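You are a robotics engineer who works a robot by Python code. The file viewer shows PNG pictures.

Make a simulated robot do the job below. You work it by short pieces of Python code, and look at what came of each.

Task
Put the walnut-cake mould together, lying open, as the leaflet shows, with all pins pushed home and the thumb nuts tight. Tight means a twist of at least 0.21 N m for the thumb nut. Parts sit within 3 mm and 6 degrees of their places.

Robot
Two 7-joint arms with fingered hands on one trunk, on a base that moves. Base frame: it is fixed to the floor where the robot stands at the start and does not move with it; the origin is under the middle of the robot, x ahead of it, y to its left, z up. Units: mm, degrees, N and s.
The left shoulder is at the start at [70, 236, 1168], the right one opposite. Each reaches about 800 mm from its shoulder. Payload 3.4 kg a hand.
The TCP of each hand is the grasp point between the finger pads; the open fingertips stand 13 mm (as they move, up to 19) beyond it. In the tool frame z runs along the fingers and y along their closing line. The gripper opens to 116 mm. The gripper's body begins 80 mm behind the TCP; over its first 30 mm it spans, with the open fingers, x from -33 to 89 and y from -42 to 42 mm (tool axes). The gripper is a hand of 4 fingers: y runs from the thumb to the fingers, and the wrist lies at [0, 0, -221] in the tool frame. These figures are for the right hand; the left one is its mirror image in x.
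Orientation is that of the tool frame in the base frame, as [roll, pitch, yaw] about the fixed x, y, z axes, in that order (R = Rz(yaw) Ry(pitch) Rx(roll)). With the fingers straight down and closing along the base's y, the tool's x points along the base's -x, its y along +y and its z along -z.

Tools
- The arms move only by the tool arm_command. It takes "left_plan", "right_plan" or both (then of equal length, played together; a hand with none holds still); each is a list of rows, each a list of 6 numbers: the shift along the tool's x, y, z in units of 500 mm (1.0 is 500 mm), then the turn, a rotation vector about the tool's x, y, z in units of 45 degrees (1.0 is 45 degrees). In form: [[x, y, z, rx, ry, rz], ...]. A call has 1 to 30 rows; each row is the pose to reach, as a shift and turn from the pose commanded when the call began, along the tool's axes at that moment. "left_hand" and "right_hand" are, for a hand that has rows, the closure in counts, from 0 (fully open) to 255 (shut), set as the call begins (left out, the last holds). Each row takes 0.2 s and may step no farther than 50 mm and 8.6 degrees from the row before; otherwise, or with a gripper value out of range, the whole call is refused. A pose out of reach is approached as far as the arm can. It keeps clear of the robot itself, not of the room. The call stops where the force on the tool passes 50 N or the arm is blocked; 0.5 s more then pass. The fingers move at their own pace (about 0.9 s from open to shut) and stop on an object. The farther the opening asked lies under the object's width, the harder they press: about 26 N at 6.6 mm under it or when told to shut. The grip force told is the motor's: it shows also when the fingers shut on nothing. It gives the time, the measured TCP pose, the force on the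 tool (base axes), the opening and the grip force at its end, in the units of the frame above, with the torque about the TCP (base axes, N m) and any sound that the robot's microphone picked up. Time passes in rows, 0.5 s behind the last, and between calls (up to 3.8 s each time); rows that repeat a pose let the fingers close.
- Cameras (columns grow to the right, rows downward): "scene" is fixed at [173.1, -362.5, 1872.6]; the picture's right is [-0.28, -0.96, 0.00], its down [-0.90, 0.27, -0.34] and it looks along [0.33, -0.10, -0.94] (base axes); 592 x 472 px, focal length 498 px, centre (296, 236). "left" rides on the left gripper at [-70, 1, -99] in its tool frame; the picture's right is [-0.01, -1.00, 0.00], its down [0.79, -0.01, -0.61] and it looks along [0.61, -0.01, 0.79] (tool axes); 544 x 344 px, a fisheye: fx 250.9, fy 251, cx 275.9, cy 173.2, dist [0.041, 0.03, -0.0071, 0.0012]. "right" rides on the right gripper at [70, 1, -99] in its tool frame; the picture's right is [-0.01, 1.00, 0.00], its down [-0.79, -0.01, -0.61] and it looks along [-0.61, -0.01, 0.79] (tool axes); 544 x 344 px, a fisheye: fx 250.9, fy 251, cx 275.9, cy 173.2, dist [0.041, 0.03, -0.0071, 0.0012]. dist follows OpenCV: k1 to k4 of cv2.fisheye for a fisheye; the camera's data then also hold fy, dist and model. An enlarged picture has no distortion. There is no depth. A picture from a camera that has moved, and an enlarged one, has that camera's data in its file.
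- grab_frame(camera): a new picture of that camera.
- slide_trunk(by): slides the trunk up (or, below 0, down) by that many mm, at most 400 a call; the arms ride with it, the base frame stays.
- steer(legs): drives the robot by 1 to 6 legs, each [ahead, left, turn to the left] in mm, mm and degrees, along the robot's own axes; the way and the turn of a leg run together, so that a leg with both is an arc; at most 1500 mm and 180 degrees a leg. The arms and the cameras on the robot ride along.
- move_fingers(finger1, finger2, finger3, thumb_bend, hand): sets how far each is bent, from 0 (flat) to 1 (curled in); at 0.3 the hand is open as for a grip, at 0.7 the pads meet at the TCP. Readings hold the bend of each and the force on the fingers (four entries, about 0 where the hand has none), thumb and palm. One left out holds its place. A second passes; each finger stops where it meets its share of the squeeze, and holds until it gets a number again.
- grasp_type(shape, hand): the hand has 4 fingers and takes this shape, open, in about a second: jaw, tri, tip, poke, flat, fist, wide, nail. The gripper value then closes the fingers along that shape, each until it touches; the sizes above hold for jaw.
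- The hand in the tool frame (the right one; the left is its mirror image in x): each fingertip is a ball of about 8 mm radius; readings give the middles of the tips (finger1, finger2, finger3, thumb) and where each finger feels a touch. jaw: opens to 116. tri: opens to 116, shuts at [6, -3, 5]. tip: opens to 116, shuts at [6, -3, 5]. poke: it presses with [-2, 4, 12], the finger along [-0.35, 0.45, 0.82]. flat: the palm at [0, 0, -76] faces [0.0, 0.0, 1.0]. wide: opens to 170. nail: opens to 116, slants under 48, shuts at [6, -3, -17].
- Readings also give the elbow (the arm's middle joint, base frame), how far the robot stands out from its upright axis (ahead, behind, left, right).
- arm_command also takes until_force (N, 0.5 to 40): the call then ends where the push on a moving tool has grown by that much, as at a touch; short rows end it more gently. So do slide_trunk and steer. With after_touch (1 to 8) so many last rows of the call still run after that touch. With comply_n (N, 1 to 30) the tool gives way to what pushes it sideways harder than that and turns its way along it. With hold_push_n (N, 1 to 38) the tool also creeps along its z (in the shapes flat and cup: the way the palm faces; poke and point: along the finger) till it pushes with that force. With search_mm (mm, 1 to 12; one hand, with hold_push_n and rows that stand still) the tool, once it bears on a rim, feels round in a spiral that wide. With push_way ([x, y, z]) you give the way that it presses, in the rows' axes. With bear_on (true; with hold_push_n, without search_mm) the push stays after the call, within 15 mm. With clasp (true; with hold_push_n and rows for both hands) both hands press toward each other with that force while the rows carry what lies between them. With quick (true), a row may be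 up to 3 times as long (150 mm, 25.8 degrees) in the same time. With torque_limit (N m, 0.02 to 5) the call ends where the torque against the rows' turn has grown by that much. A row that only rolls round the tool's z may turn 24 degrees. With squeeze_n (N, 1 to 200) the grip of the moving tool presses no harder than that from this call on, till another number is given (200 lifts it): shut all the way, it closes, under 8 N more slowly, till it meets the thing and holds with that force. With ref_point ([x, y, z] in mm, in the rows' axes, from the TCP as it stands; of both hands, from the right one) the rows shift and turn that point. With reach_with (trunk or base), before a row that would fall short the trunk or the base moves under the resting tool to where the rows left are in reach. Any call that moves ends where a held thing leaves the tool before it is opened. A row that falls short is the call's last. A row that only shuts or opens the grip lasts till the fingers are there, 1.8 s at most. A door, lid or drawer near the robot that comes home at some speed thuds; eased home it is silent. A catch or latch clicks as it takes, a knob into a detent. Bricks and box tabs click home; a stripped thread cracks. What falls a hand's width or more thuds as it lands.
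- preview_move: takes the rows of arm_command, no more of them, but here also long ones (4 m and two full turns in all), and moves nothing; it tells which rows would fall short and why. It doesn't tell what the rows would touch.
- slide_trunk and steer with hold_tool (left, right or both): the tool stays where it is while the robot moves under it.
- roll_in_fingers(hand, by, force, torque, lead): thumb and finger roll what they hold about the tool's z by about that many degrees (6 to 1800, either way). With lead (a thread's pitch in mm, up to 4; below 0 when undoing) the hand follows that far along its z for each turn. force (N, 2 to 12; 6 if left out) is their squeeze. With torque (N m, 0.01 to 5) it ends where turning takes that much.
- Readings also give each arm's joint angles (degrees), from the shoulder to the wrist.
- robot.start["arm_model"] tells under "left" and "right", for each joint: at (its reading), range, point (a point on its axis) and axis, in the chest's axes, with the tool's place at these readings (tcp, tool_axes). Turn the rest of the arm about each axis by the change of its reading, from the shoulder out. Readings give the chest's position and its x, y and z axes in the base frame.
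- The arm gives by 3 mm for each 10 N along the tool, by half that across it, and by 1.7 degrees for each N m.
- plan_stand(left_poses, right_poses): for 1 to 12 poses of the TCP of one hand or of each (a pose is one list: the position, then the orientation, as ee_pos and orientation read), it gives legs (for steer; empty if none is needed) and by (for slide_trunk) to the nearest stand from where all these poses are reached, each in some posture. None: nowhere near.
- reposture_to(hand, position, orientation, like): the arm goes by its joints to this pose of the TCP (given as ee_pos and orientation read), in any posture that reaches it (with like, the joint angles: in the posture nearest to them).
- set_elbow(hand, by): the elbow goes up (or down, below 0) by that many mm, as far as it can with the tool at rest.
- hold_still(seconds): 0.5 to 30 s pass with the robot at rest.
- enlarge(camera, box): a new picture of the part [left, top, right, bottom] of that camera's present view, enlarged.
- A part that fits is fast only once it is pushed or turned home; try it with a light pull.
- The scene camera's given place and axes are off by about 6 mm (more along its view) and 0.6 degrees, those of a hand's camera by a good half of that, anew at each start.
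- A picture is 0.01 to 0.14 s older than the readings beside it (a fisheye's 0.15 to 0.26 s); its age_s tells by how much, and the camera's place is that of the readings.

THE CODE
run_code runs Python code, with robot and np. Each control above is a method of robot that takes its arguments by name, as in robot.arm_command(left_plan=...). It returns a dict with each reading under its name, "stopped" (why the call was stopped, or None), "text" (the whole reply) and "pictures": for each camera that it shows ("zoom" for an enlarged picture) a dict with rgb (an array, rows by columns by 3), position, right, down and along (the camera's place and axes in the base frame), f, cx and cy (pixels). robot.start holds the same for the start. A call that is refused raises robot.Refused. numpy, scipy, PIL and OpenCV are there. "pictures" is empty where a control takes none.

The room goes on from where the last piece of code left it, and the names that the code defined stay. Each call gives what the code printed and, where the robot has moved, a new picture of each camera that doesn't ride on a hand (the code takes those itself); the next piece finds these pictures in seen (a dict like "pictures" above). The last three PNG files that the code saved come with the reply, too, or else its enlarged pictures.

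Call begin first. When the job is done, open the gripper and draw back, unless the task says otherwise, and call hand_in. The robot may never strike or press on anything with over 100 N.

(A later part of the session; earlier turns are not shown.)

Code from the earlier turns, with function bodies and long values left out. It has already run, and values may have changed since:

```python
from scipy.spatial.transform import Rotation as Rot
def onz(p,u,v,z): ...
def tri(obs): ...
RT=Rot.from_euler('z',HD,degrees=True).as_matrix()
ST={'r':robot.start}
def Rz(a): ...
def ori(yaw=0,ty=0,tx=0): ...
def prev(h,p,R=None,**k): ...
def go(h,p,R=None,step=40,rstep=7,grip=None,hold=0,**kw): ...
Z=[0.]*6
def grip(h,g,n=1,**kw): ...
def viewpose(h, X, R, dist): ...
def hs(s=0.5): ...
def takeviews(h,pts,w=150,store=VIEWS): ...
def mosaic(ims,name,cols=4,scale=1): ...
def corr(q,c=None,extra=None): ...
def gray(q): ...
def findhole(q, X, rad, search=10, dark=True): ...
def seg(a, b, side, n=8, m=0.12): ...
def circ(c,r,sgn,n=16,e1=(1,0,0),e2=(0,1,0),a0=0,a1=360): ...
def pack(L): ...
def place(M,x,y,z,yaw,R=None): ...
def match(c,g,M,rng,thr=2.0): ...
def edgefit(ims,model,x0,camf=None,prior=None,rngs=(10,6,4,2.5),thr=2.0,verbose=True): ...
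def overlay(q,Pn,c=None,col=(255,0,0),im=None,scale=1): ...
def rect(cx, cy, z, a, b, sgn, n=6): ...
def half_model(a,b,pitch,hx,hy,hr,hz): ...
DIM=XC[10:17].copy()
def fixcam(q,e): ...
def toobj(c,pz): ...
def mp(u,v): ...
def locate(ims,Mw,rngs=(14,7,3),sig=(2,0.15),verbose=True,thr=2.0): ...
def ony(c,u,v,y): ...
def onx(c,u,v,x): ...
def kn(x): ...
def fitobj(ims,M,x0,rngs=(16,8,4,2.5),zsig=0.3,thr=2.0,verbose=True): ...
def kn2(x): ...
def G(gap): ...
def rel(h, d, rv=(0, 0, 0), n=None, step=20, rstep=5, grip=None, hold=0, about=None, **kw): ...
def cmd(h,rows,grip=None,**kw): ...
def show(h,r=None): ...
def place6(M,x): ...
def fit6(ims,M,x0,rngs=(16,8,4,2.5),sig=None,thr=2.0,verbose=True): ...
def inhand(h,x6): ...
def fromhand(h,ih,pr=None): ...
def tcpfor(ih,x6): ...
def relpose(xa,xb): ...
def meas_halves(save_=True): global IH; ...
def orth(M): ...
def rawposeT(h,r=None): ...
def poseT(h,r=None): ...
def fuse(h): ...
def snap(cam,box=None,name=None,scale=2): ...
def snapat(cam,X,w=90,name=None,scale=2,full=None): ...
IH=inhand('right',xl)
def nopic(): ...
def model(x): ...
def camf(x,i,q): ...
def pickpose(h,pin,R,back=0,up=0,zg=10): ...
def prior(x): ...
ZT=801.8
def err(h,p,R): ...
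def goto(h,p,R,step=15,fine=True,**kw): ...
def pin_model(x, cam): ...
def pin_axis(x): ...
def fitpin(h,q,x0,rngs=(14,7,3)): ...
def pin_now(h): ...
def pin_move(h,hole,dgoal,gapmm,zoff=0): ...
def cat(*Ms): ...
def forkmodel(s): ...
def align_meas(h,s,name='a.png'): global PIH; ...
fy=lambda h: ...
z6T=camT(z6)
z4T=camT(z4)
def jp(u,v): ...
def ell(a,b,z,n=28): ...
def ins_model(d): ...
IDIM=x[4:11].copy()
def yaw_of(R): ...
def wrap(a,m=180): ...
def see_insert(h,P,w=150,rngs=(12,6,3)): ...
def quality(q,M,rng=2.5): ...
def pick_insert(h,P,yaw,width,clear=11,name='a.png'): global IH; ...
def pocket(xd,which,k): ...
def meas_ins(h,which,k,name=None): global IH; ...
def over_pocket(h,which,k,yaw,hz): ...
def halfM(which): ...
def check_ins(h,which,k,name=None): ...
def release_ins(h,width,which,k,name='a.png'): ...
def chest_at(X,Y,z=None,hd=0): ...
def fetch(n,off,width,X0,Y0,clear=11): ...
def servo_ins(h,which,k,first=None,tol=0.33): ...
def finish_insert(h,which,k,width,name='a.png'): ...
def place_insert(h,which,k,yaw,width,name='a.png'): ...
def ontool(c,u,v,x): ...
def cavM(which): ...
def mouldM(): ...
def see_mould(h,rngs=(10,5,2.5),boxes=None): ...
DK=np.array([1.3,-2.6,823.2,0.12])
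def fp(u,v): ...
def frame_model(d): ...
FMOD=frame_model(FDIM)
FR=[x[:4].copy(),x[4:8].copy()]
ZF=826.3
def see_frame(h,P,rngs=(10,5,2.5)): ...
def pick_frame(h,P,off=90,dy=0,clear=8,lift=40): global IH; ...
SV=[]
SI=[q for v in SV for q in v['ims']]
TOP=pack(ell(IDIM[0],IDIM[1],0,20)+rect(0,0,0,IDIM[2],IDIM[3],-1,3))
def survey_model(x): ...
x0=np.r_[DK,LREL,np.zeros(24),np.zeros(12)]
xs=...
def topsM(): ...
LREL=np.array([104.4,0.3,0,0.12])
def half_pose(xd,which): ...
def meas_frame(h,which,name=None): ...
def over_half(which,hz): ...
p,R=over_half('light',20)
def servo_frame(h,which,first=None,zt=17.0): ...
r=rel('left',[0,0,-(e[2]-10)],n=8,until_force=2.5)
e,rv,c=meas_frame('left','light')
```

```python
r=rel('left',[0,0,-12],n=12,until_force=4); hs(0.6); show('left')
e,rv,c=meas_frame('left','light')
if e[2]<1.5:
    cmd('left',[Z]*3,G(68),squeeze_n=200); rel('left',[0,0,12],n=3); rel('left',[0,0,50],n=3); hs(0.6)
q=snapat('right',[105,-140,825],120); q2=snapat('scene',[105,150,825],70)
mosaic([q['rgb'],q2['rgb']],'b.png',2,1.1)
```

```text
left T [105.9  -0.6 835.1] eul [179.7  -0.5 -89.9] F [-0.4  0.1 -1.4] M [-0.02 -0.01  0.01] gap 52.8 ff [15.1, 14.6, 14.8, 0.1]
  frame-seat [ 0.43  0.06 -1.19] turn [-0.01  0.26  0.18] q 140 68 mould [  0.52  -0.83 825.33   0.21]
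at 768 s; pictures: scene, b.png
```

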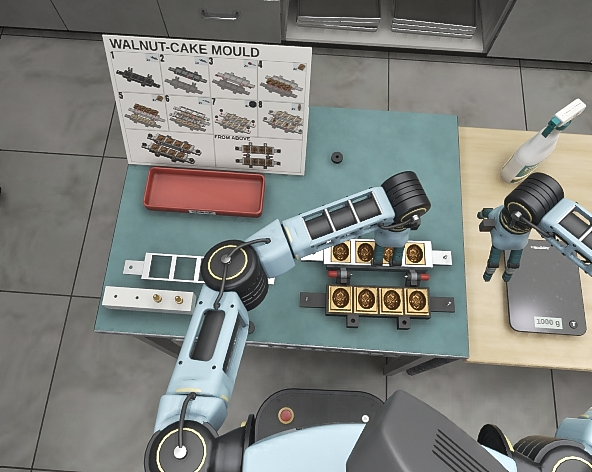

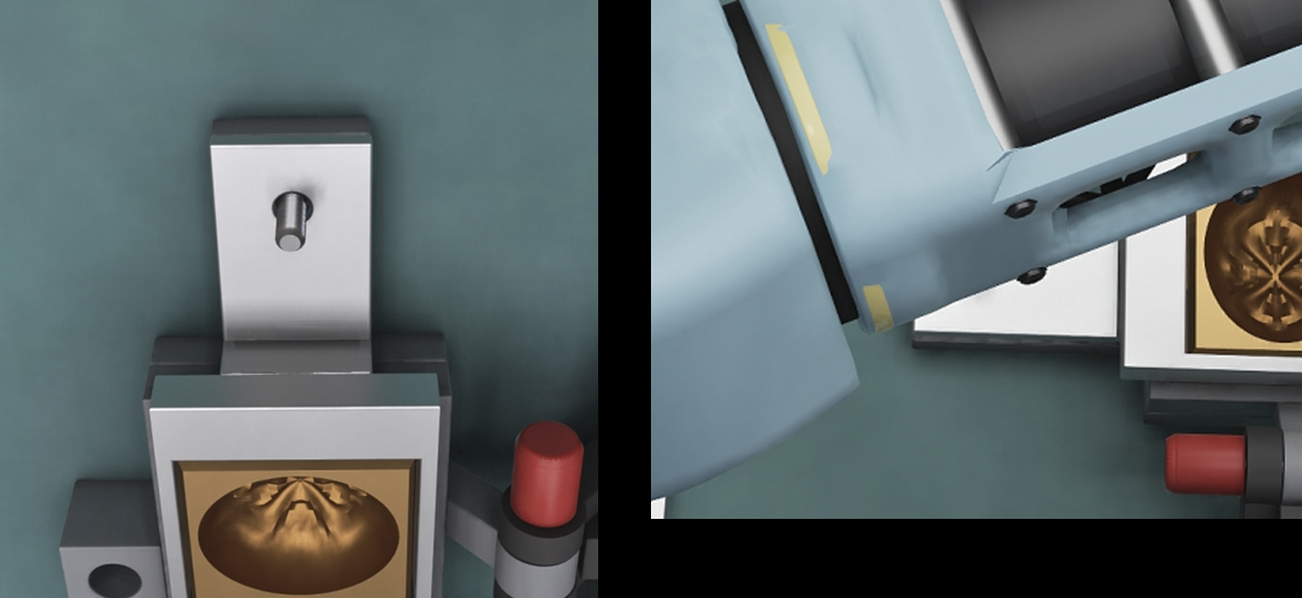

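```python
go('left',[100,200,930],ori(90),step=30)
pick_frame('left',FR[0],dy=-45,lift=8)
x=fromhand('left',IH); print(x)
if abs(x[3])<2:
    rel('left',[55,-20,0],n=5); r=rel('left',[0,0,-10],n=10,until_force=3); hs(0.5); show('left')
    fuse('left'); x=fromhand('left',IH)
    cmd('left',[Z]*3,G(70),squeeze_n=200); rel('left',[0,0,22],n=3)
    print(x)
```

```text
seen [ 55.98 389.85 826.67  -1.94] 133 (array([0.28, 2.89, 0.99]), array([-0.07,  0.06, -0.08]))
left T [ 53.7 344.9 827.3] eul [180.    0.1 -92.4] F [-0.6 -0.4  0.4] M [-0.03  0.01 -0.04] gap 66.4 ff [0.0, 0.0, 0.0, 0.0]
seen [ 55.83 389.6  826.77  -1.95] 132 [ 0.62 -0.27 -0.07] [-0.1  -0.03  0.42]
left T [ 53.5 345.5 829.9] eul [-180.     0.   -92.4] F [-0.9  0.   0.8] M [0.02 0.01 0.01] gap 53.0 ff [14.3, 13.7, 13.2, 0.0]
[[-18.9, 35.2, 4.0], [18.3, 35.8, 3.3], [19.3, -35.3, 4.4], [-18.0, -34.3, 3.7]]
left T [ 54.1 345.4 836.1] eul [-180.    -0.1  -92.4] F [-0.   0.1 -2. ] M [-0.1  -0.   -0.01] gap 53.0 ff [14.1, 13.8, 13.4, 0.0]
in hand [-44.73   0.26   0.82] rot [-0.76 -0.34 -1.99] 125
[ 55.82 390.02 835.18  -0.76  -0.34  -1.99]
left T [108.8 325.9 827.9] eul [179.9   0.1 -92.4] F [-0.7  0.7  1.9] M [0.03 0.02 0.02] gap 52.9 ff [14.5, 13.6, 13.5, 0.0]
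[110.88 370.44 827.25  -0.62  -0.22  -1.97]
at 788 s; pictures: scene, a.png
```

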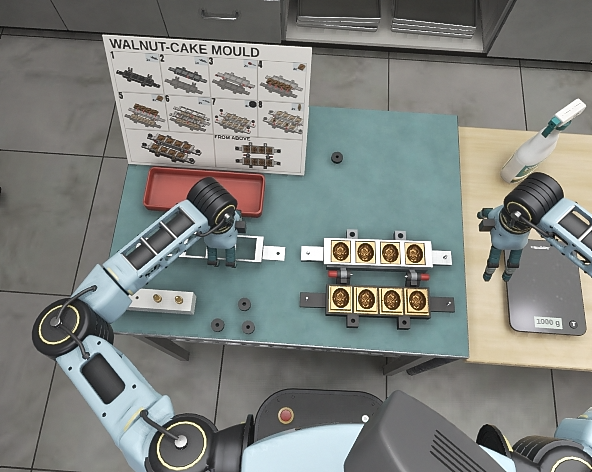

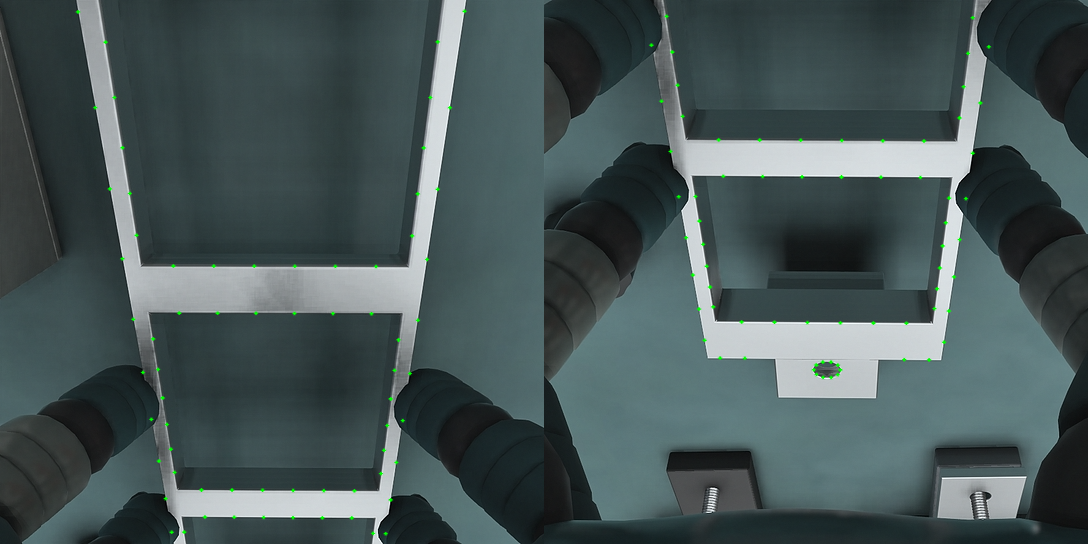

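```python
pick_frame('left',np.array([x[0],x[1],ZF,x[5]]),lift=58)
R=ori(90,5); p=viewpose('right',[1,-160,825],R,230); go('right',p,R)
p,R=over_half('dark',50); r=go('left',[100,60,p[2]],R,step=30); r=go('left',p,R,step=30); print(r['left_joint angles'])
p,R=over_half('dark',20); goto('left',p,R,step=6,until_force=3)
e,rv,c=servo_frame('left','dark')
q=snapat('right',[1,-150,825],100,'a.png',1)
```

```text
seen [111.03 369.39 827.37  -1.99] 160 (array([-0.51, -0.33,  0.76]), array([-0.09, -0.07, -0.06]))
left T [109.3 369.9 828.2] eul [179.9   0.1 -91.9] F [ 0.  -0.7 -1.1] M [0.03 0.02 0.  ] gap 66.1 ff [0.1, 0.0, 0.0, 0.0]
seen [109.58 369.82 827.45  -1.95] 143 [ 0.31 -0.06 -0.25] [-0.09 -0.13 -0.07]
left T [109.  370.2 827.7] eul [179.9   0.1 -91.9] F [-0.4  0.4  0.2] M [0.03 0.02 0.  ] gap 53.0 ff [14.8, 14.0, 13.9, 0.0]
[[-18.9, 34.3, 4.7], [19.8, 34.5, 5.1], [19.7, -35.2, 5.3], [-18.0, -34.5, 3.6]]
left T [110.1 371.  886. ] eul [179.9   0.1 -91.9] F [-0.2  0.5 -1.8] M [ 0.01 -0.02  0.01] gap 53.0 ff [14.7, 13.9, 14.1, 0.0]
in hand [ 0.07 -0.37  0.8 ] rot [ 0.07 -0.14 -1.96] 135
[69.4, 4.2, -80.5, 94.5, -110.4, 99.3, 87.5]
  frame-seat [-0.06 -1.68 16.95] turn [-0.13 -0.4  -0.4 ] q 137 72 mould [  2.2   -1.78 825.53  -0.14]
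  frame-seat [-0.15  0.2  16.77] turn [-0.1   0.07  0.1 ] q 135 73 mould [  1.89  -1.49 825.2   -0.18]
at 808 s; pictures: scene, a.png
```

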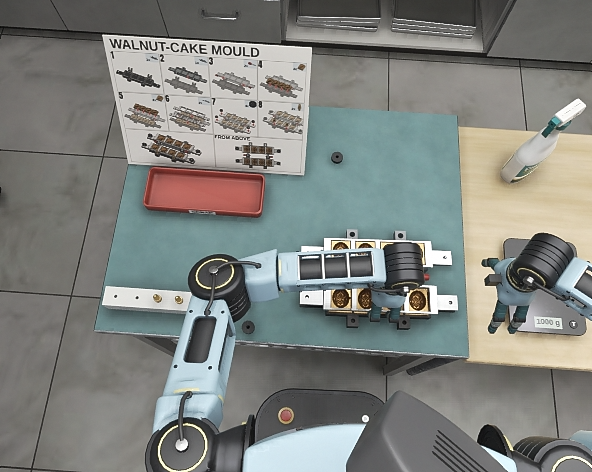

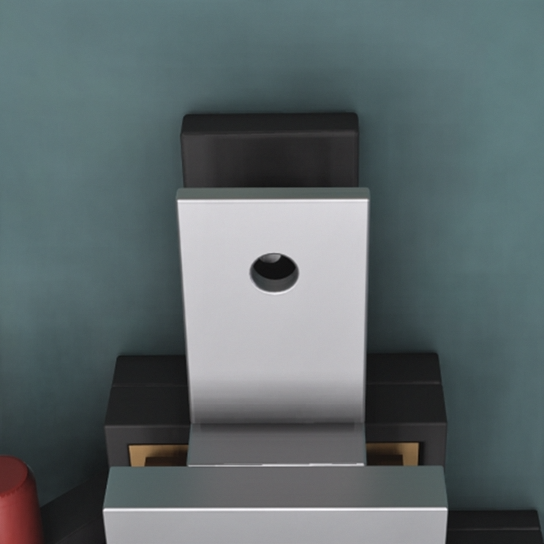

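```python
rel('left',[0,0,-1],[0,0,0.3],n=2); hs(0.6)
e,rv,c=meas_frame('left','dark')
r=rel('left',[0,0,-(e[2]-9)],n=8,until_force=2.5); hs(0.6); show('left')
e,rv,c=meas_frame('left','dark')
i1=snapat('right',[1,-150,825],100)['rgb']
if not r['stopped']:
    r=rel('left',[0,0,-12.5],n=12,until_force=4); hs(0.6); show('left')
    e,rv,c=meas_frame('left','dark')
i2=snapat('right',[1,-140,825],120)['rgb']; i3=snapat('scene',[1,150,825],50)['rgb']
mosaic([i1,i2,i3],'a.png',3,0.9)
```

```text
frame-seat [-0.1   0.15 16.57] turn [ 0.23 -0.04  0.08] q 136 76 mould [  1.98  -1.24 824.57  -0.17]
left T [  0.9  -1.6 846.4] eul [179.7  -0.5 -90.1] F [ 0.3 -0.3 -1.8] M [-0.03 -0.02  0.01] gap 53.0 ff [14.7, 13.9, 14.2, 0.0]
  frame-seat [-0.17  0.12  8.29] turn [ 0.04 -0.03 -0.03] q 134 73 mould [  1.6   -1.36 825.28  -0.2 ]
TXT: stopped in row 12 (left hand): the force on the tool changed by as much as was asked; the commanded pose now lies on the row's line, as far along as the tool got
left T [  1.2  -0.8 836.4] eul [179.8  -0.2 -90.1] F [ 0.7 -0.3 -0.9] M [ 0.04 -0.04  0.  ] gap 53.0 ff [14.6, 13.9, 14.3, 0.1]
  frame-seat [-0.08  0.07 -1.24] turn [-0.27  0.02 -0.03] q 142 70 mould [  1.87  -1.37 825.33  -0.23]
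at 815 s; pictures: scene, a.png
```

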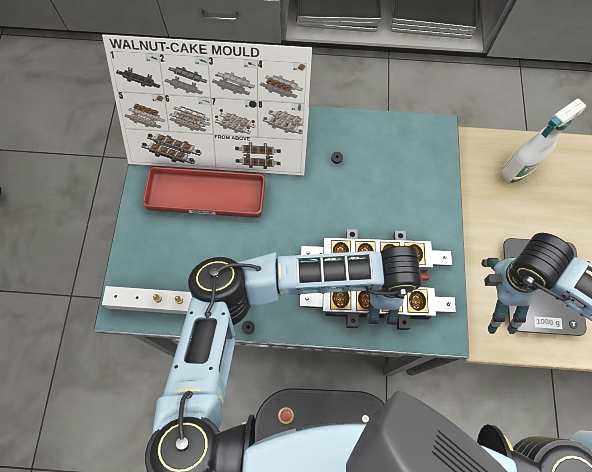

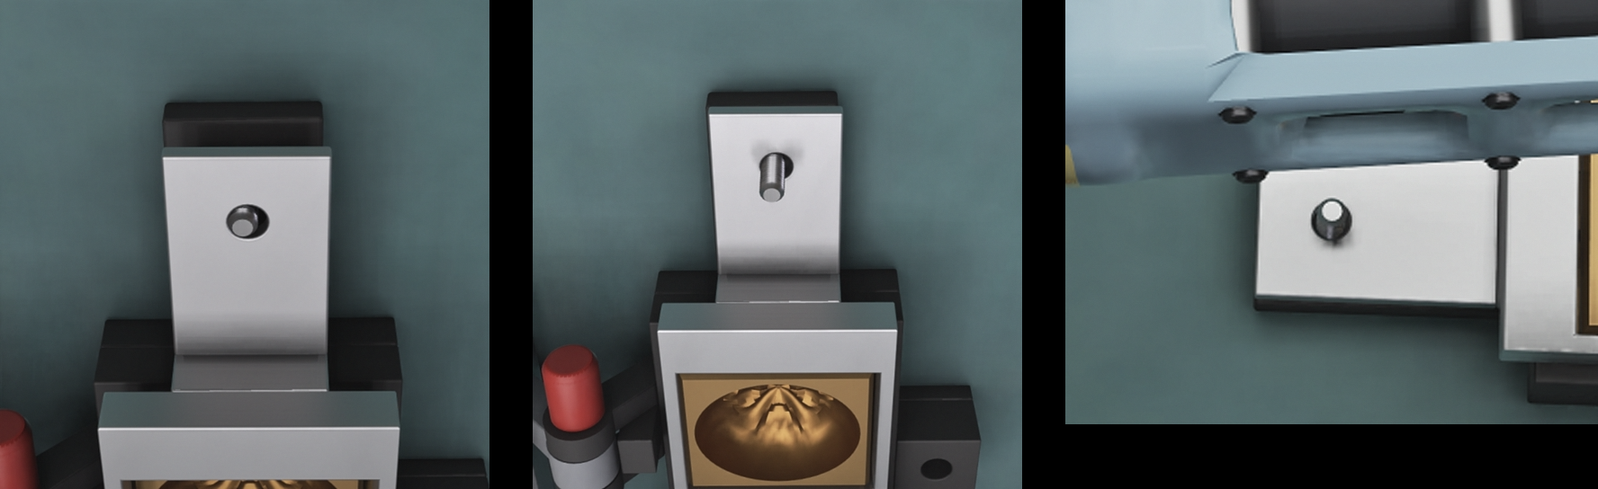

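```python
cmd('left',[Z]*3,G(68),squeeze_n=200); rel('left',[0,0,12],n=3); rel('left',[0,0,55],n=3); hs(0.6)
i2=snapat('right',[1,-140,825],120)['rgb']
NUT=[onz(corr(z6T),u/2,v/2,ZT+12) for u,v in [(1015,448),(838,585),(1040,600)]]+[onz(corr(z4T),187/2,592/2,ZT+12)]; print(NUT)
NV=[]
for yaw,ty,d in [(90,0,200),(0,-5,200),(-60,0,200)]:
    R=ori(yaw,ty); p=viewpose('left',[-45,295,812],R,d); p[2]=max(p[2],895)
    t=prev('left',p,R).split('\n')[0]; print(p,t)
    if 'every row' not in t: continue
    r=go('left',p,R,grip=0); print(r['left_joint angles'])
    takeviews('left',[[-45,295,812]],140,NV)
mosaic([i2]+[v['ims'][0]['rgb'] for v in NV],'a.png',2,1.1)
```

```text
[array([-13.64, 282.96, 813.8 ]), array([-60.19, 336.41, 813.8 ]), array([-62.62, 271.4 , 813.8 ]), array([350.57,  87.3 , 813.8 ])]
[-46. 347. 895.] every row is in reach
[62.5, 85.0, -72.3, 139.2, -99.1, 85.5, 54.8]
[  1.66 296.   895.  ] every row is in reach
[64.5, 68.7, -73.3, 132.2, -106.1, 88.7, -27.8]
[-18.13 250.47 895.  ] every row is in reach
[66.4, 59.9, -75.7, 131.8, -102.9, 92.9, -79.5]
at 829 s; pictures: scene, a.png
```

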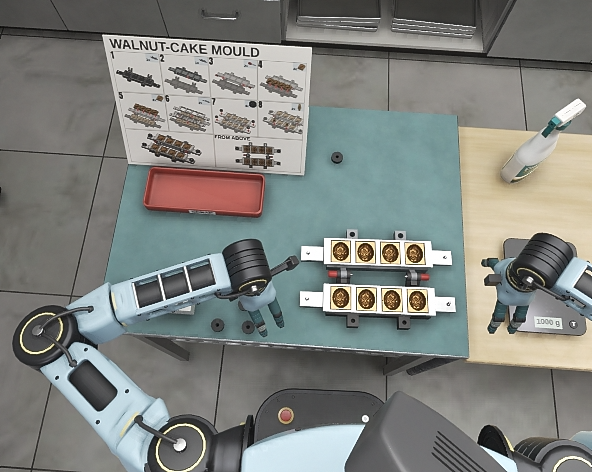

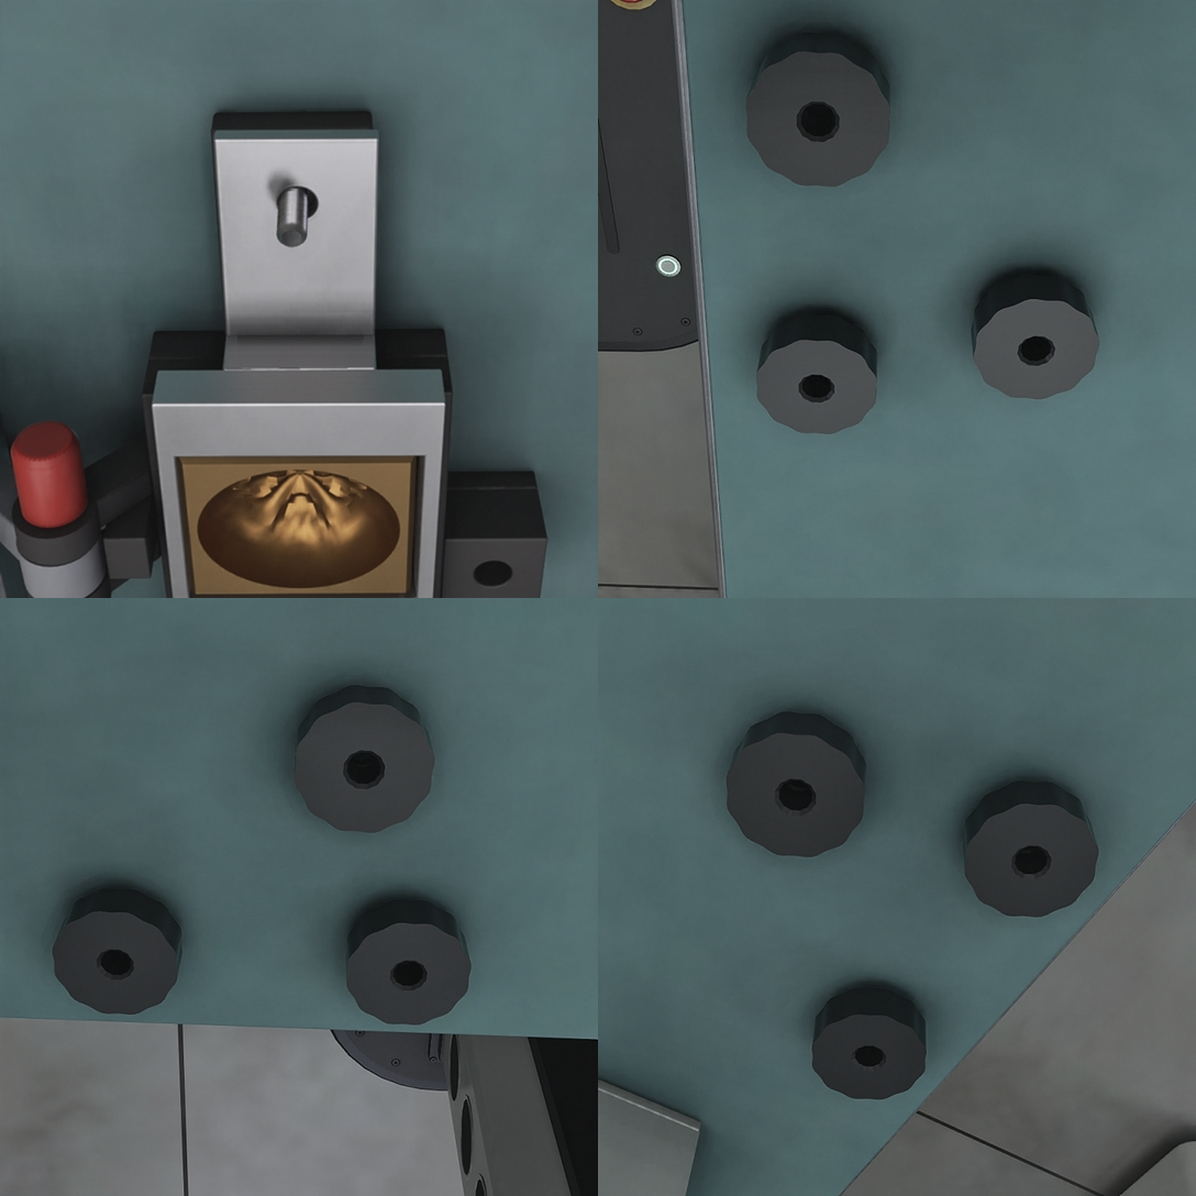

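```python
NI=[v['ims'][0] for v in NV]; NC=[None]+[corr(q) for q in NI]
def npk(u,v):
    i=int(v//598.4)*2+int(u//598.4); return (NC[i],(u%598.4)/1.1,(v%598.4)/1.1)
for j,pts in enumerate([[(1036,349),(364,768),(796,795)],[(818,120),(116,962),(869,1055)],[(817,386),(408,973),(1031,860)]]):
    t=tri([npk(*p) for p in pts]); NUT[j]=t[0]; print(t)
def nut_model(R=13.6,r=4.0): return pack(circ([0,0,0],R,0,36)+circ([0,0,0],r,1,14))
x0=np.r_[NUT[0][:2],NUT[1][:2],NUT[2][:2],NUT[0][2],13.6,4.0,np.zeros(9)]
x=edgefit(NI,lambda x:cat(*[place(nut_model(x[7],x[8]),x[2*j],x[2*j+1],x[6],0) for j in range(3)]),x0,lambda x,i,q:corr(q,extra=np.r_[x[9+3*i:12+3*i],0,0,0]),lambda x:x[9:]/0.4,rngs=(5,3),thr=1.0); print(x)
c=NC[1]
for h in (10,11,12,13): print(h,np.linalg.norm(onz(c,(1036-598.4)/1.1,268/1.1,x[6]-h)[:2]-x[:2]))
for j in range(3): NUT[j]=np.r_[x[2*j:2*j+2],x[6]]
NR,Nr=x[7:9]; NMOD=nut_model(NR,Nr); nopic()
```

```text
(array([-14.03, 282.84, 813.06]), [0.40579902804000834, 0.6012618941593317, 0.2928922997076878])
(array([-61.24, 336.92, 812.6 ]), [0.36896256453900694, 0.6325729569382992, 0.3393715014346682])
(array([-63.44, 271.38, 812.91]), [0.4033422314418118, 0.6274457771564472, 0.32526649730603346])
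n 459 med 0.5 inl 0.84
[-14.21 283.39 -61.37 337.47 -63.67 271.88 813.97  13.86   4.1    0.08   0.43   0.11  -0.11   1.22   0.01   0.02   0.02  -0.12]
10 15.579377678843645
11 14.952052858269388
12 14.326591487748564
13 13.703248731636478
at 829 s; pictures: n.png
```

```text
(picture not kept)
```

```python
ZN=813.9
PN={'left':np.array([19,0,0.]),'right':np.array([-19,0,0.])}
def see_nut(h,P,rngs=(14,6,3),zsig=0.4,w=110):
    q=snapat(h,np.array(P[:3])-[0,0,3],w); x0=np.array(P[:3],float)
    x=edgefit([q],lambda x:place(NMOD,*x,0),x0,None,lambda x:np.r_[(x[2]-x0[2])/zsig,(x[:2]-x0[:2])/5],rngs=rngs,thr=1.0,verbose=False)
    return x,q
def npose(h,c,yaw,dz): R=ori(yaw); return np.array(c[:3])+[0,0,dz]-R@PN[h],R
def pick_nut(h,P,yaw):
    global NH
    go(h,*npose(h,P,yaw,50),grip=G(39),step=30); hs(0.6)
    goto(h,*npose(h,P,yaw,16),step=10)
    P,q=see_nut(h,[P[0],P[1],ZN],(24,10,4)); print('seen',P,err(h,*npose(h,P,yaw,16))[0])
    r=goto(h,*npose(h,P,yaw,1.0),step=3,until_force=3); show(h)
    for it in range(3):
        P,q=see_nut(h,[P[0],P[1],ZN]); d,rv=err(h,*npose(h,P,yaw,1.0)); print('seen',P,d)
        if np.abs(d).max()<0.7: break
        rel(h,d*0.7,n=1,until_force=3); hs(0.6)
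    i1=overlay(q,place(NMOD,*P,0)[0],col=(0,255,0))
    r=cmd(h,[Z]*4,255,squeeze_n=12); hs(0.5); show(h); print(r[h+'_fingertips'])
    rel(h,[0,0,10],n=4); rel(h,[0,0,45],n=3); hs(0.7); show(h)
    x,q=nut_in_hand(h,True)
    mosaic([i1,overlay(q,place6(NMOD,x)[0],col=(0,255,0))],'a.png',2,1.1)
def nut_in_hand(h,first=False):
    global NH
    fuse(h); p,R=poseT(h); c=p+R@((PN[h]+[0,0,1.0]) if first else NH); q=snapat(h,c-[0,0,3],110)
    x=fit6([q],NMOD,np.r_[c,0,0,0],rngs=(14,6,3) if first else (6,3),sig=[2,2,0.5,1.5,1.5,0.1],thr=1.0,verbose=False)
    NH=R.T@(x[:3]-p); print('nut in hand',NH,'tilt',x[3:5]); return x,q
pick_nut('left',NUT[0],0)
```

```text
seen [-15.9  283.62 814.91] [-0.46 -0.49  0.21]
left T [  4.3 283.8 814.9] eul [-180.    -0.  -179.9] F [-0.8 -0.3  0. ] M [-0.01 -0.01 -0.02] gap 38.9 ff [0.0, 0.1, 0.0, 0.0]
seen [-14.82 284.   814.  ] [-0.07  0.17  0.15]
left T [  3.6 284.1 814.9] eul [-180.     0.  -179.9] F [ 0.4  0.3 -0.9] M [-0.01 -0.03  0.03] gap 5.5 ff [0.0, 9.7, 9.7, 0.1]
[[-19.1, 6.7, 3.4], [19.0, 19.4, 3.6], [19.4, -18.5, 3.5], [-18.4, -3.9, 4.2]]
left T [  3.7 282.  869.4] eul [-180.     0.  -179.8] F [ 0.2 -0.3 -0.5] M [-0.    0.01 -0.01] gap 5.5 ff [0.0, 9.6, 9.8, 0.0]
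nut in hand [17.75 -0.23 -1.22] tilt [0.03 0.22]
at 845 s; pictures: scene, a.png
```

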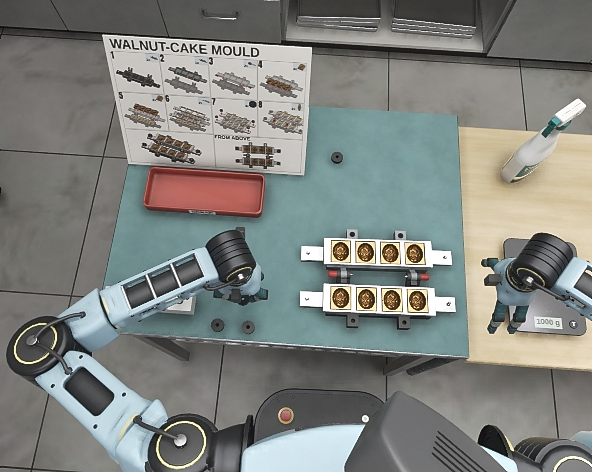

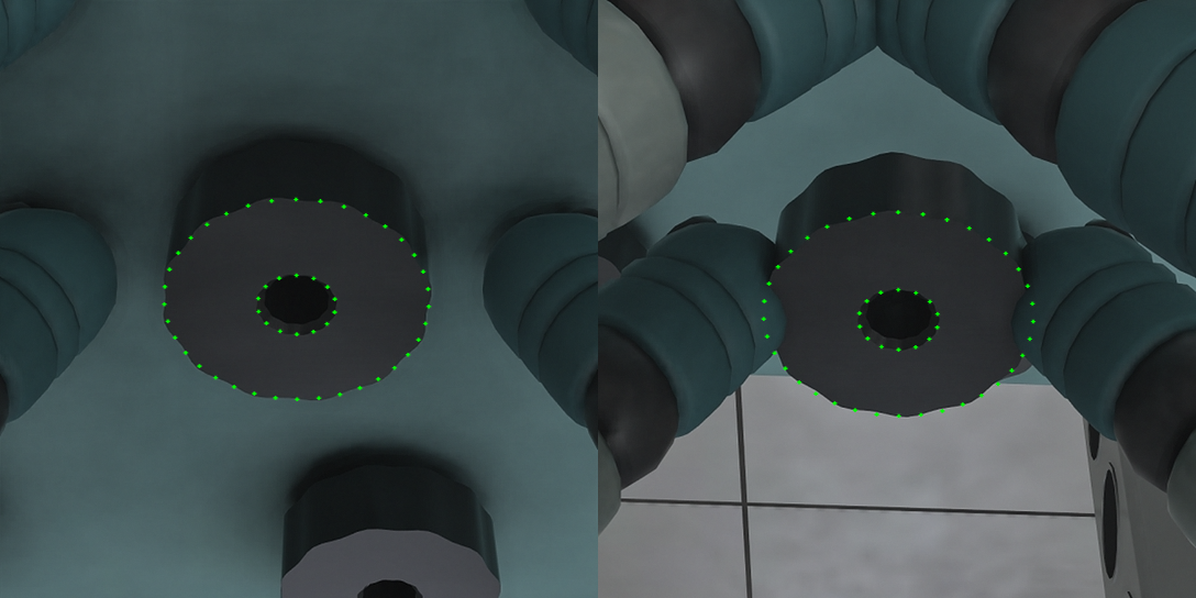

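```python
DK=np.array([1.4,-2.2,823.3,0.08])
def stud(which,s):
    c,Rp=half_pose(np.r_[DK[:3],0,0,DK[3]],which); return c+Rp@[0,s*152.48,2.0]
def nut_to(h,X,yaw): R=ori(yaw); return np.array(X)-R@NH,R
SD=stud('dark',1); print(SD)
r=go('left',*nut_to('left',SD+[0,0,50],135),step=30); print(r['left_joint angles'])
R=ori(110,-15); p=viewpose('right',SD+[0,0,10],R,250); print(p,prev('right',p,R).split('\n')[0])
go('right',[p[0],-100,960],R); go('right',p,R); print(ST['r']['right_joint angles'])
goto('left',*nut_to('left',SD+[0,0,12+22],135),step=8)
x,qa=nut_in_hand('left'); qb=snapat('right',SD+[0,0,12],80); qc=snapat('left',SD,90)
ring=lambda X:np.r_[pack(circ(X,2,0,10))[0],pack(circ(X-[0,0,12],3,0,10))[0]]
mosaic([overlay(qc,ring(SD),col=(0,255,0),scale=1.4),overlay(qb,np.r_[ring(SD),place6(NMOD,x)[0]],col=(0,255,0),scale=1.4)],'a.png',2,1)
```

```text
[  1.19 150.28 825.3 ]
[55.2, 37.2, -69.0, 122.8, -114.3, 103.0, 123.1]
[ 35.75  50.93 909.09] every row is in reach
[87.7, 31.9, -93.9, 106.2, -83.9, 73.6, 52.4]
nut in hand [17.2  -0.23 -1.81] tilt [-0.2  0.6]
at 855 s; pictures: scene, a.png
```

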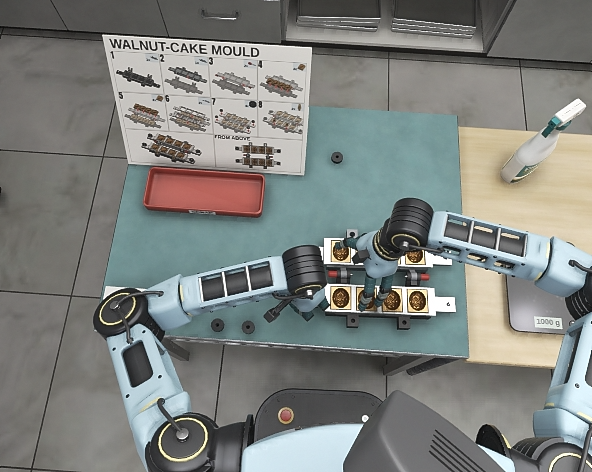

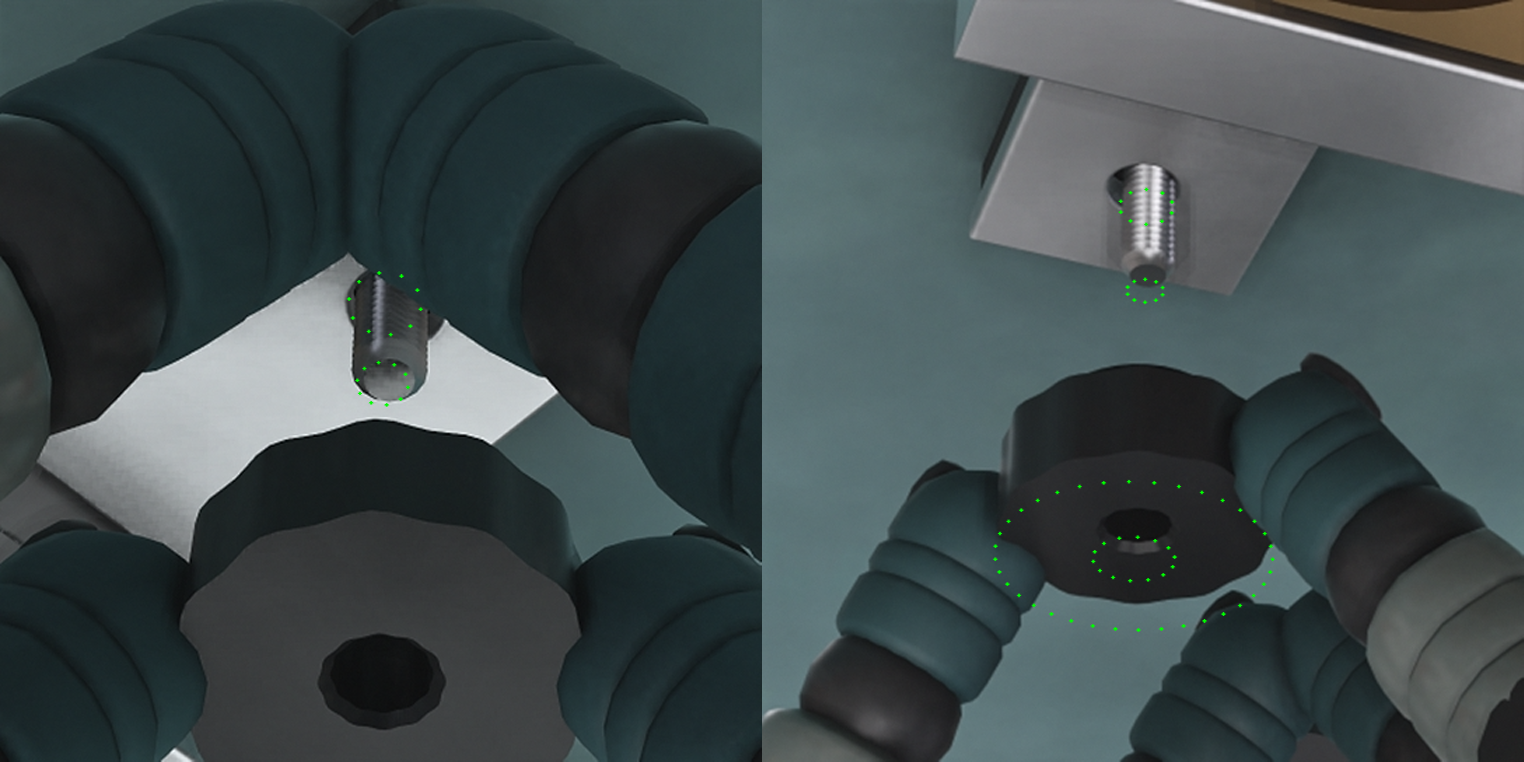

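```python
ca,cb=corr(qc),corr(qb)
st=tri([(ca,389/1.4,380/1.4),(cb,(1147-762)/1.4,274/1.4)]); nt=tri([(ca,381.5/1.4,681/1.4),(cb,(1135.5-762)/1.4,530/1.4)])
print(st,nt,nt[0]-st[0]); p,R=poseT('left')
print('stud by left only',onz(ca,389/1.4,380/1.4,SD[2]),'nut tool',R.T@(nt[0]-p))
zt=SD[2]+(nt[0]-st[0])[2]; X=onz(ca,381.5/1.4,681/1.4,zt); print(X,R.T@(X-p))
nopic()
```

```text
(array([  1.62, 149.88, 823.51]), [0.49376767673655403, 0.49376767673656496]) (array([  2.74, 148.79, 857.57]), [0.43575857992058703, 0.435758579920561]) [ 1.12 -1.09 34.06]
stud by left only [  1.29 150.9  825.3 ] nut tool [18.77  0.25  0.46]
[  2.09 150.05 859.36] [17.41 -0.19 -1.33]
at 855 s; pictures: n.png
```

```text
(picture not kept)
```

```python
rel('left',[-1.0,1.0,-16],n=4); hs(0.6)
qa=snapat('left',SD+[0,0,15],90); qb=snapat('right',SD+[0,0,8],80); show('left')
r=rel('left',[0,0,-12],n=16,until_force=2.5); hs(0.6); show('left')
qa2=snapat('left',SD+[0,0,10],90); qb2=snapat('right',SD+[0,0,4],80)
mosaic([qb['rgb'],qa2['rgb'],qb2['rgb']],'a.png',3,1)
```

```text
left T [-10.9 163.2 842.8] eul [-179.9   -0.1  -45. ] F [-0.5 -0.2 -0.5] M [-0.01 -0.01 -0.02] gap 5.5 ff [0.0, 9.7, 9.6, 0.0]
left T [-13.3 163.2 829.9] eul [-179.9   -0.1  -45. ] F [-1.2  0.9  0. ] M [ 0.01  0.   -0.02] gap 5.5 ff [0.1, 10.0, 9.9, 0.1]
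at 861 s; pictures: scene, a.png
```

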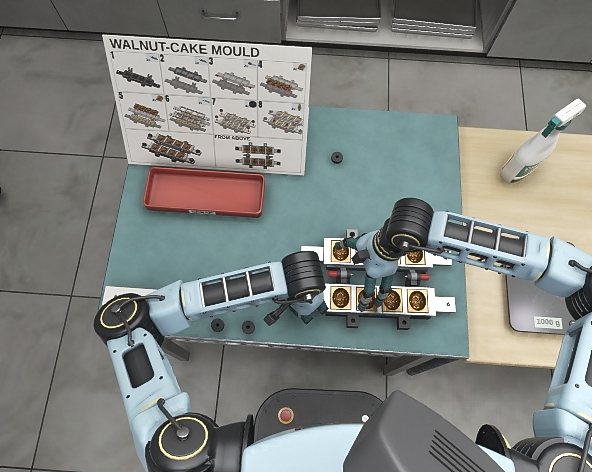

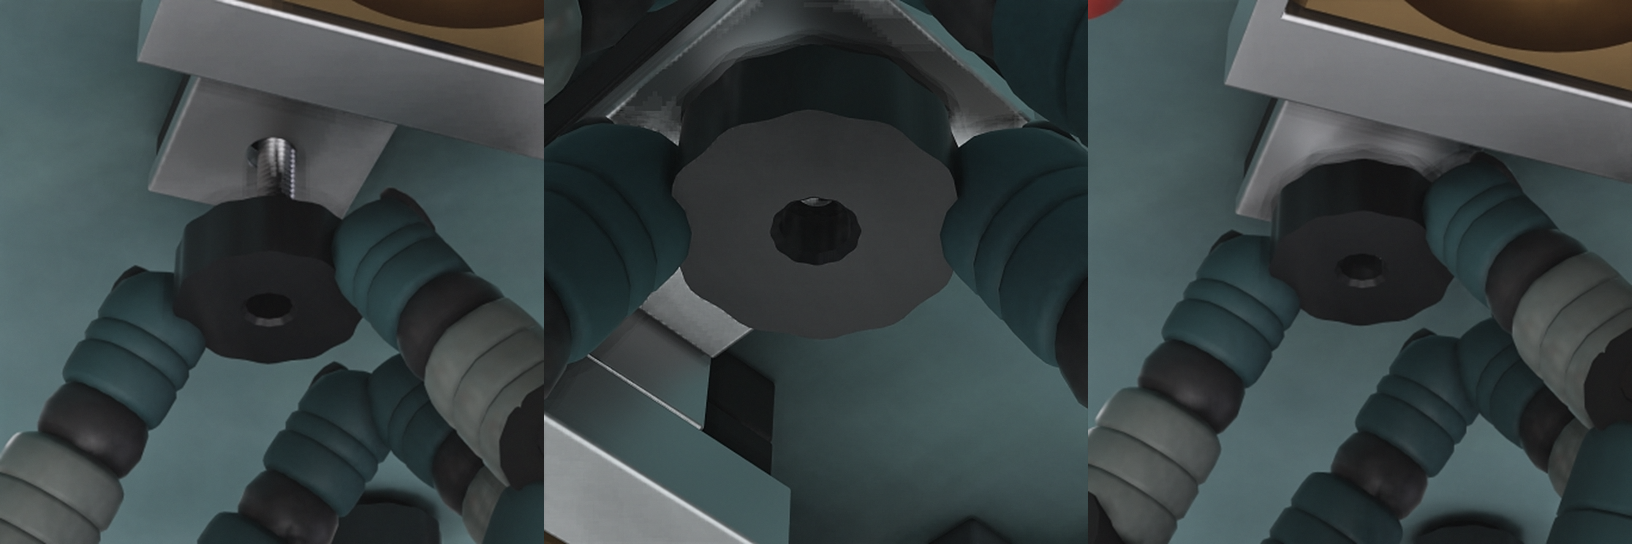

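```python
r=rel('left',[0.4,-0.3,-6],n=12,until_force=2.5); hs(0.6); show('left')
qa2=snapat('left',SD+[0,0,4],90); qb2=snapat('right',SD+[0,0,0],80)
mosaic([qa2['rgb'],qb2['rgb']],'a.png',2,1)
```

```text
TXT: stopped in row 5 (left hand): the force on the tool changed by as much as was asked; the commanded pose now lies on the row's line, as far along as the tool got
left T [-13.5 163.3 829.7] eul [-179.8    0.   -44.9] F [ 0.1 -0.5  1.1] M [-0.04 -0.01  0.03] gap 5.5 ff [0.0, 10.0, 10.1, 0.0]
at 863 s; pictures: scene, a.png
```

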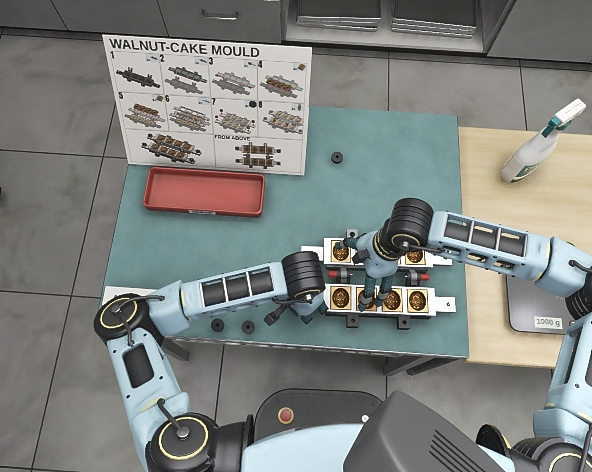

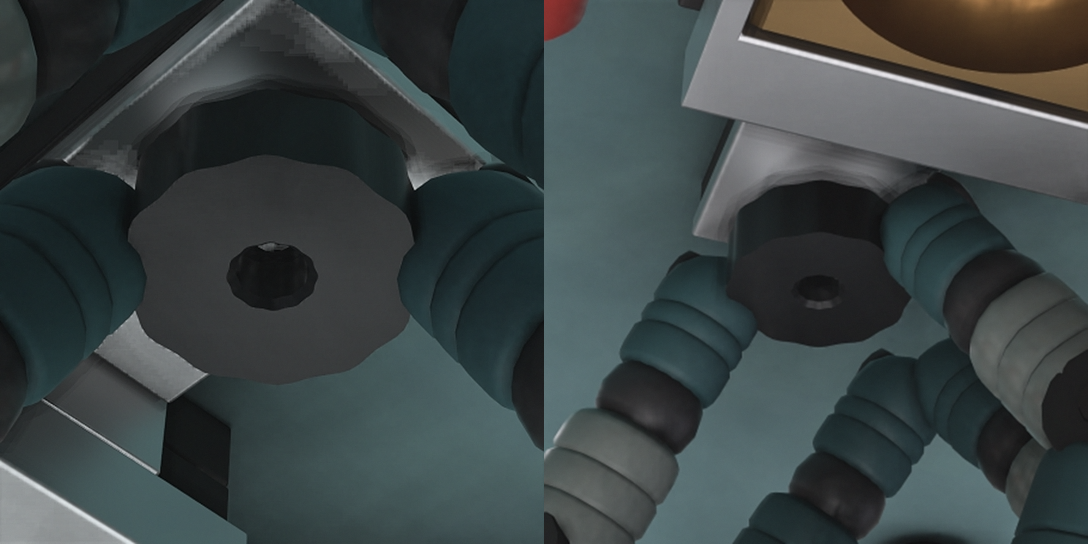

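```python
REF={'left':[18.6,0,0],'right':[-18.6,0,0]}
def turn(h,deg,per=7.5,dz=0,hold=0,grip=None,**kw):
    n=int(np.ceil(abs(deg)/per)); rows=[[0,0,float(dz*i/n/500),0,0,float(deg*i/n/45)] for i in range(1,n+1)]
    return cmd(h,rows+[rows[-1]]*hold,grip,ref_point=REF[h],**kw)
def tq(h):
    r=ST['r']; p,R=rawposeT(h); F=np.array(r[h+'_wrist_force'])@RT; M=np.array(r[h+'_moment'])@RT
    return (M+np.cross(-R@np.array(REF[h])/1000,F))[2]
def nstate(h):
    p,R=rawposeT(h); return f"axis {(p+R@REF[h]).round(1)} yaw {yaw_of(R):.1f} F {fy(h).round(1)} tq {tq(h):.3f} ff {ST['r'][h+'_finger forces'][1:3]}"
print(nstate('left'))
r=turn('left',85,hold=2,hold_push_n=3,torque_limit=0.25); print(nstate('left'))
qa2=snapat('left',SD+[0,0,4],90); qb3=snapat('right',SD+[0,0,0],80)
mosaic([qa2['rgb'],qb3['rgb']],'a.png',2,1)
```

```text
axis [ -0.4 150.1 829.7] yaw 135.1 F [ 0.1 -0.5  1.1] tq 0.036 ff [10.0, 10.1]
axis [  1.3 149.  829. ] yaw 49.9 F [-1.  -0.   3.2] tq 0.054 ff [11.3, 10.6]
at 866 s; pictures: scene, a.png
```

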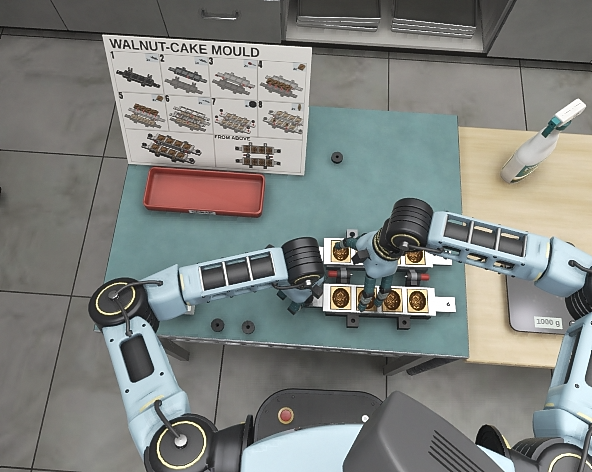

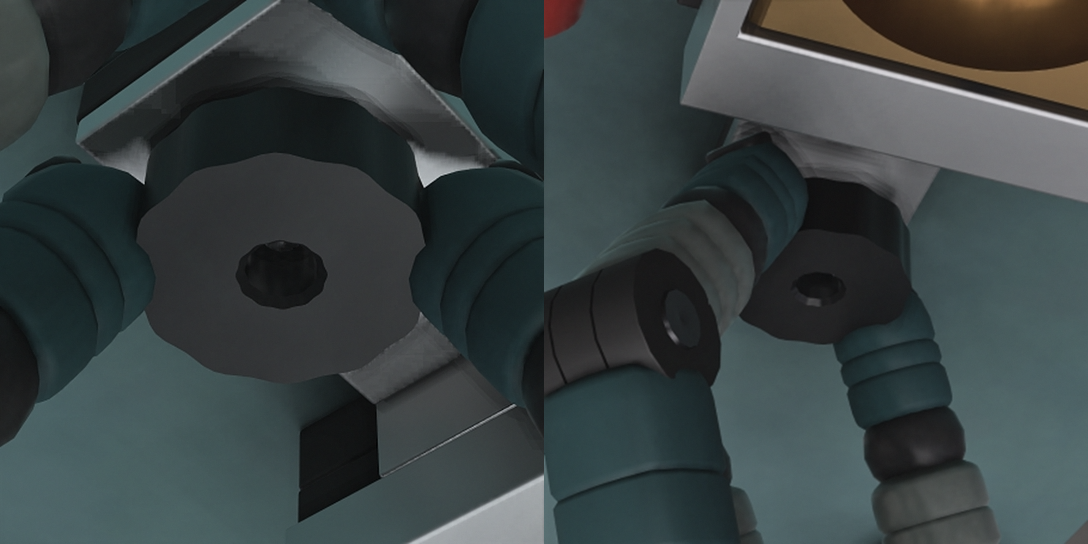

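```python
def nut_track(obs,S,z0):
    # nut top centre seen by the watching camera, taken on the stud's axis
    q=snapat(obs,[S[0],S[1],z0-3],80)
    x=edgefit([q],lambda x:place(NMOD,*x,0),[S[0],S[1],z0],None,lambda x:np.r_[(x[:2]-S[:2])/0.15,(x[2]-z0)/3],rngs=(14,6,3),thr=1.0,verbose=False)
    return x,q
def nut_own(h,S,z0):
    fuse(h); q=snapat(h,[S[0],S[1],z0-3],110)
    x=edgefit([q],lambda x:place(NMOD,*x,0),[S[0],S[1],z0],None,lambda x:np.r_[(x[:2]-S[:2])/3,(x[2]-z0)/0.05],rngs=(20,8,3),thr=1.0,verbose=False)
    return x,q
h='left'; ims=[]
for k in range(4):
    cmd(h,[Z]*2,G(37),squeeze_n=12)
    turn(h,-80,per=20,dz=-1.0); hs(0.4)
    x,q=nut_track('right',SD,828); ims.append(overlay(q,place(NMOD,*x,0)[0],col=(0,255,0)))
    xo,qo=nut_own(h,SD,829.3); p,R=poseT(h)
    print(k,'watch',x,'own, tool',R.T@(xo-p),'tcp z',p[2].round(1),nstate(h))
    cmd(h,[Z]*2,255,squeeze_n=12)
    r=turn(h,80,hold=2,hold_push_n=2,torque_limit=0.2); print('   ',nstate(h))
    if r['stopped']: break
mosaic(ims,'a.png',4,0.8)
```

```text
Traceback (most recent call last):
  File "code120", line 13, in <module>
    turn(h,-80,per=20,dz=-1.0); hs(0.4)
    ~~~~^^^^^^^^^^^^^^^^^^^^^^
  File "code119", line 4, in turn
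    return cmd(h,rows+[rows[-1]]*hold,grip,ref_point=REF[h],**kw)
  File "code26", line 5, in cmd
    r=upd(robot.arm_command(**a,**kw))
          ~~~~~~~~~~~~~~~~~^^^^^^^^^^
Refused: row 1 steps farther than a row can; nothing moved
at 867 s; pictures: scene
```

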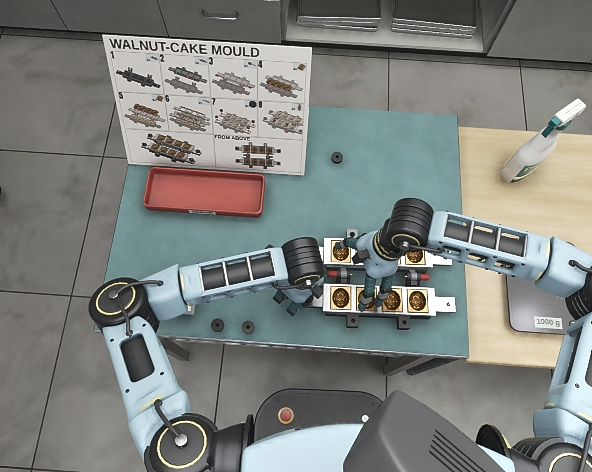

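```python
ims=[]
for k in range(4):
    if k: cmd(h,[Z]*2,G(37),squeeze_n=12)
    turn(h,-80,per=8,dz=-1.0); hs(0.5)
    x,q=nut_track('right',SD,828); ims.append(overlay(q,place(NMOD,*x,0)[0],col=(0,255,0)))
    xo,qo=nut_own(h,SD,829.3); p,R=poseT(h)
    print(k,'watch',x,'own, tool',R.T@(xo-p),'tcp z',p[2].round(1),nstate(h))
    cmd(h,[Z]*2,255,squeeze_n=12)
    r=turn(h,80,per=8,hold=2,hold_push_n=2,torque_limit=0.2); print('   ',nstate(h))
    if r['stopped']: break
mosaic(ims,'a.png',4,0.8)
```

```text
0 watch [  0.96 150.27 828.84] own, tool [18.33 -0.43 -0.15] tcp z 829.1 axis [  0.7 150.5 828.9] yaw 129.9 F [ 0.3 -0.8  0.3] tq -0.005 ff [0.0, 0.1]
    axis [ -0.  148.9 827.6] yaw 49.6 F [-2.5 -2.6  1.5] tq 0.034 ff [12.0, 11.4]
1 watch [  0.89 150.28 828.61] own, tool [18.63 -0.12 -1.55] tcp z 827.7 axis [  0.8 149.1 828.1] yaw 129.7 F [ 0.5  0.1 -0.5] tq -0.008 ff [0.0, 0.0]
    axis [  0.1 149.3 827. ] yaw 49.8 F [-2.3 -1.   1.2] tq 0.001 ff [11.3, 10.3]
2 watch [  0.97 150.27 828.41] own, tool [18.92 -0.53 -2.72] tcp z 826.6 axis [  1.3 148.6 826. ] yaw 130.0 F [-0.3 -0.1  0.2] tq 0.015 ff [0.0, 0.1]
    axis [  0.6 149.6 825.2] yaw 49.5 F [-1.3  0.7  0. ] tq 0.057 ff [12.1, 10.4]
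3 watch [  0.86 150.3  828.13] own, tool [18.47 -0.   -3.91] tcp z 826.3 axis [  0.9 149.4 826.8] yaw 129.8 F [-0.5 -0.1  0.1] tq -0.012 ff [0.0, 0.0]
TXT: stopped in row 12 (left hand): the torque grew by the amount asked; the commanded pose is now the measured one
    axis [ -0.6 148.1 823.8] yaw 50.2 F [-2.7 -2.   0.2] tq 0.226 ff [14.5, 12.0]
at 914 s; pictures: scene, a.png
```

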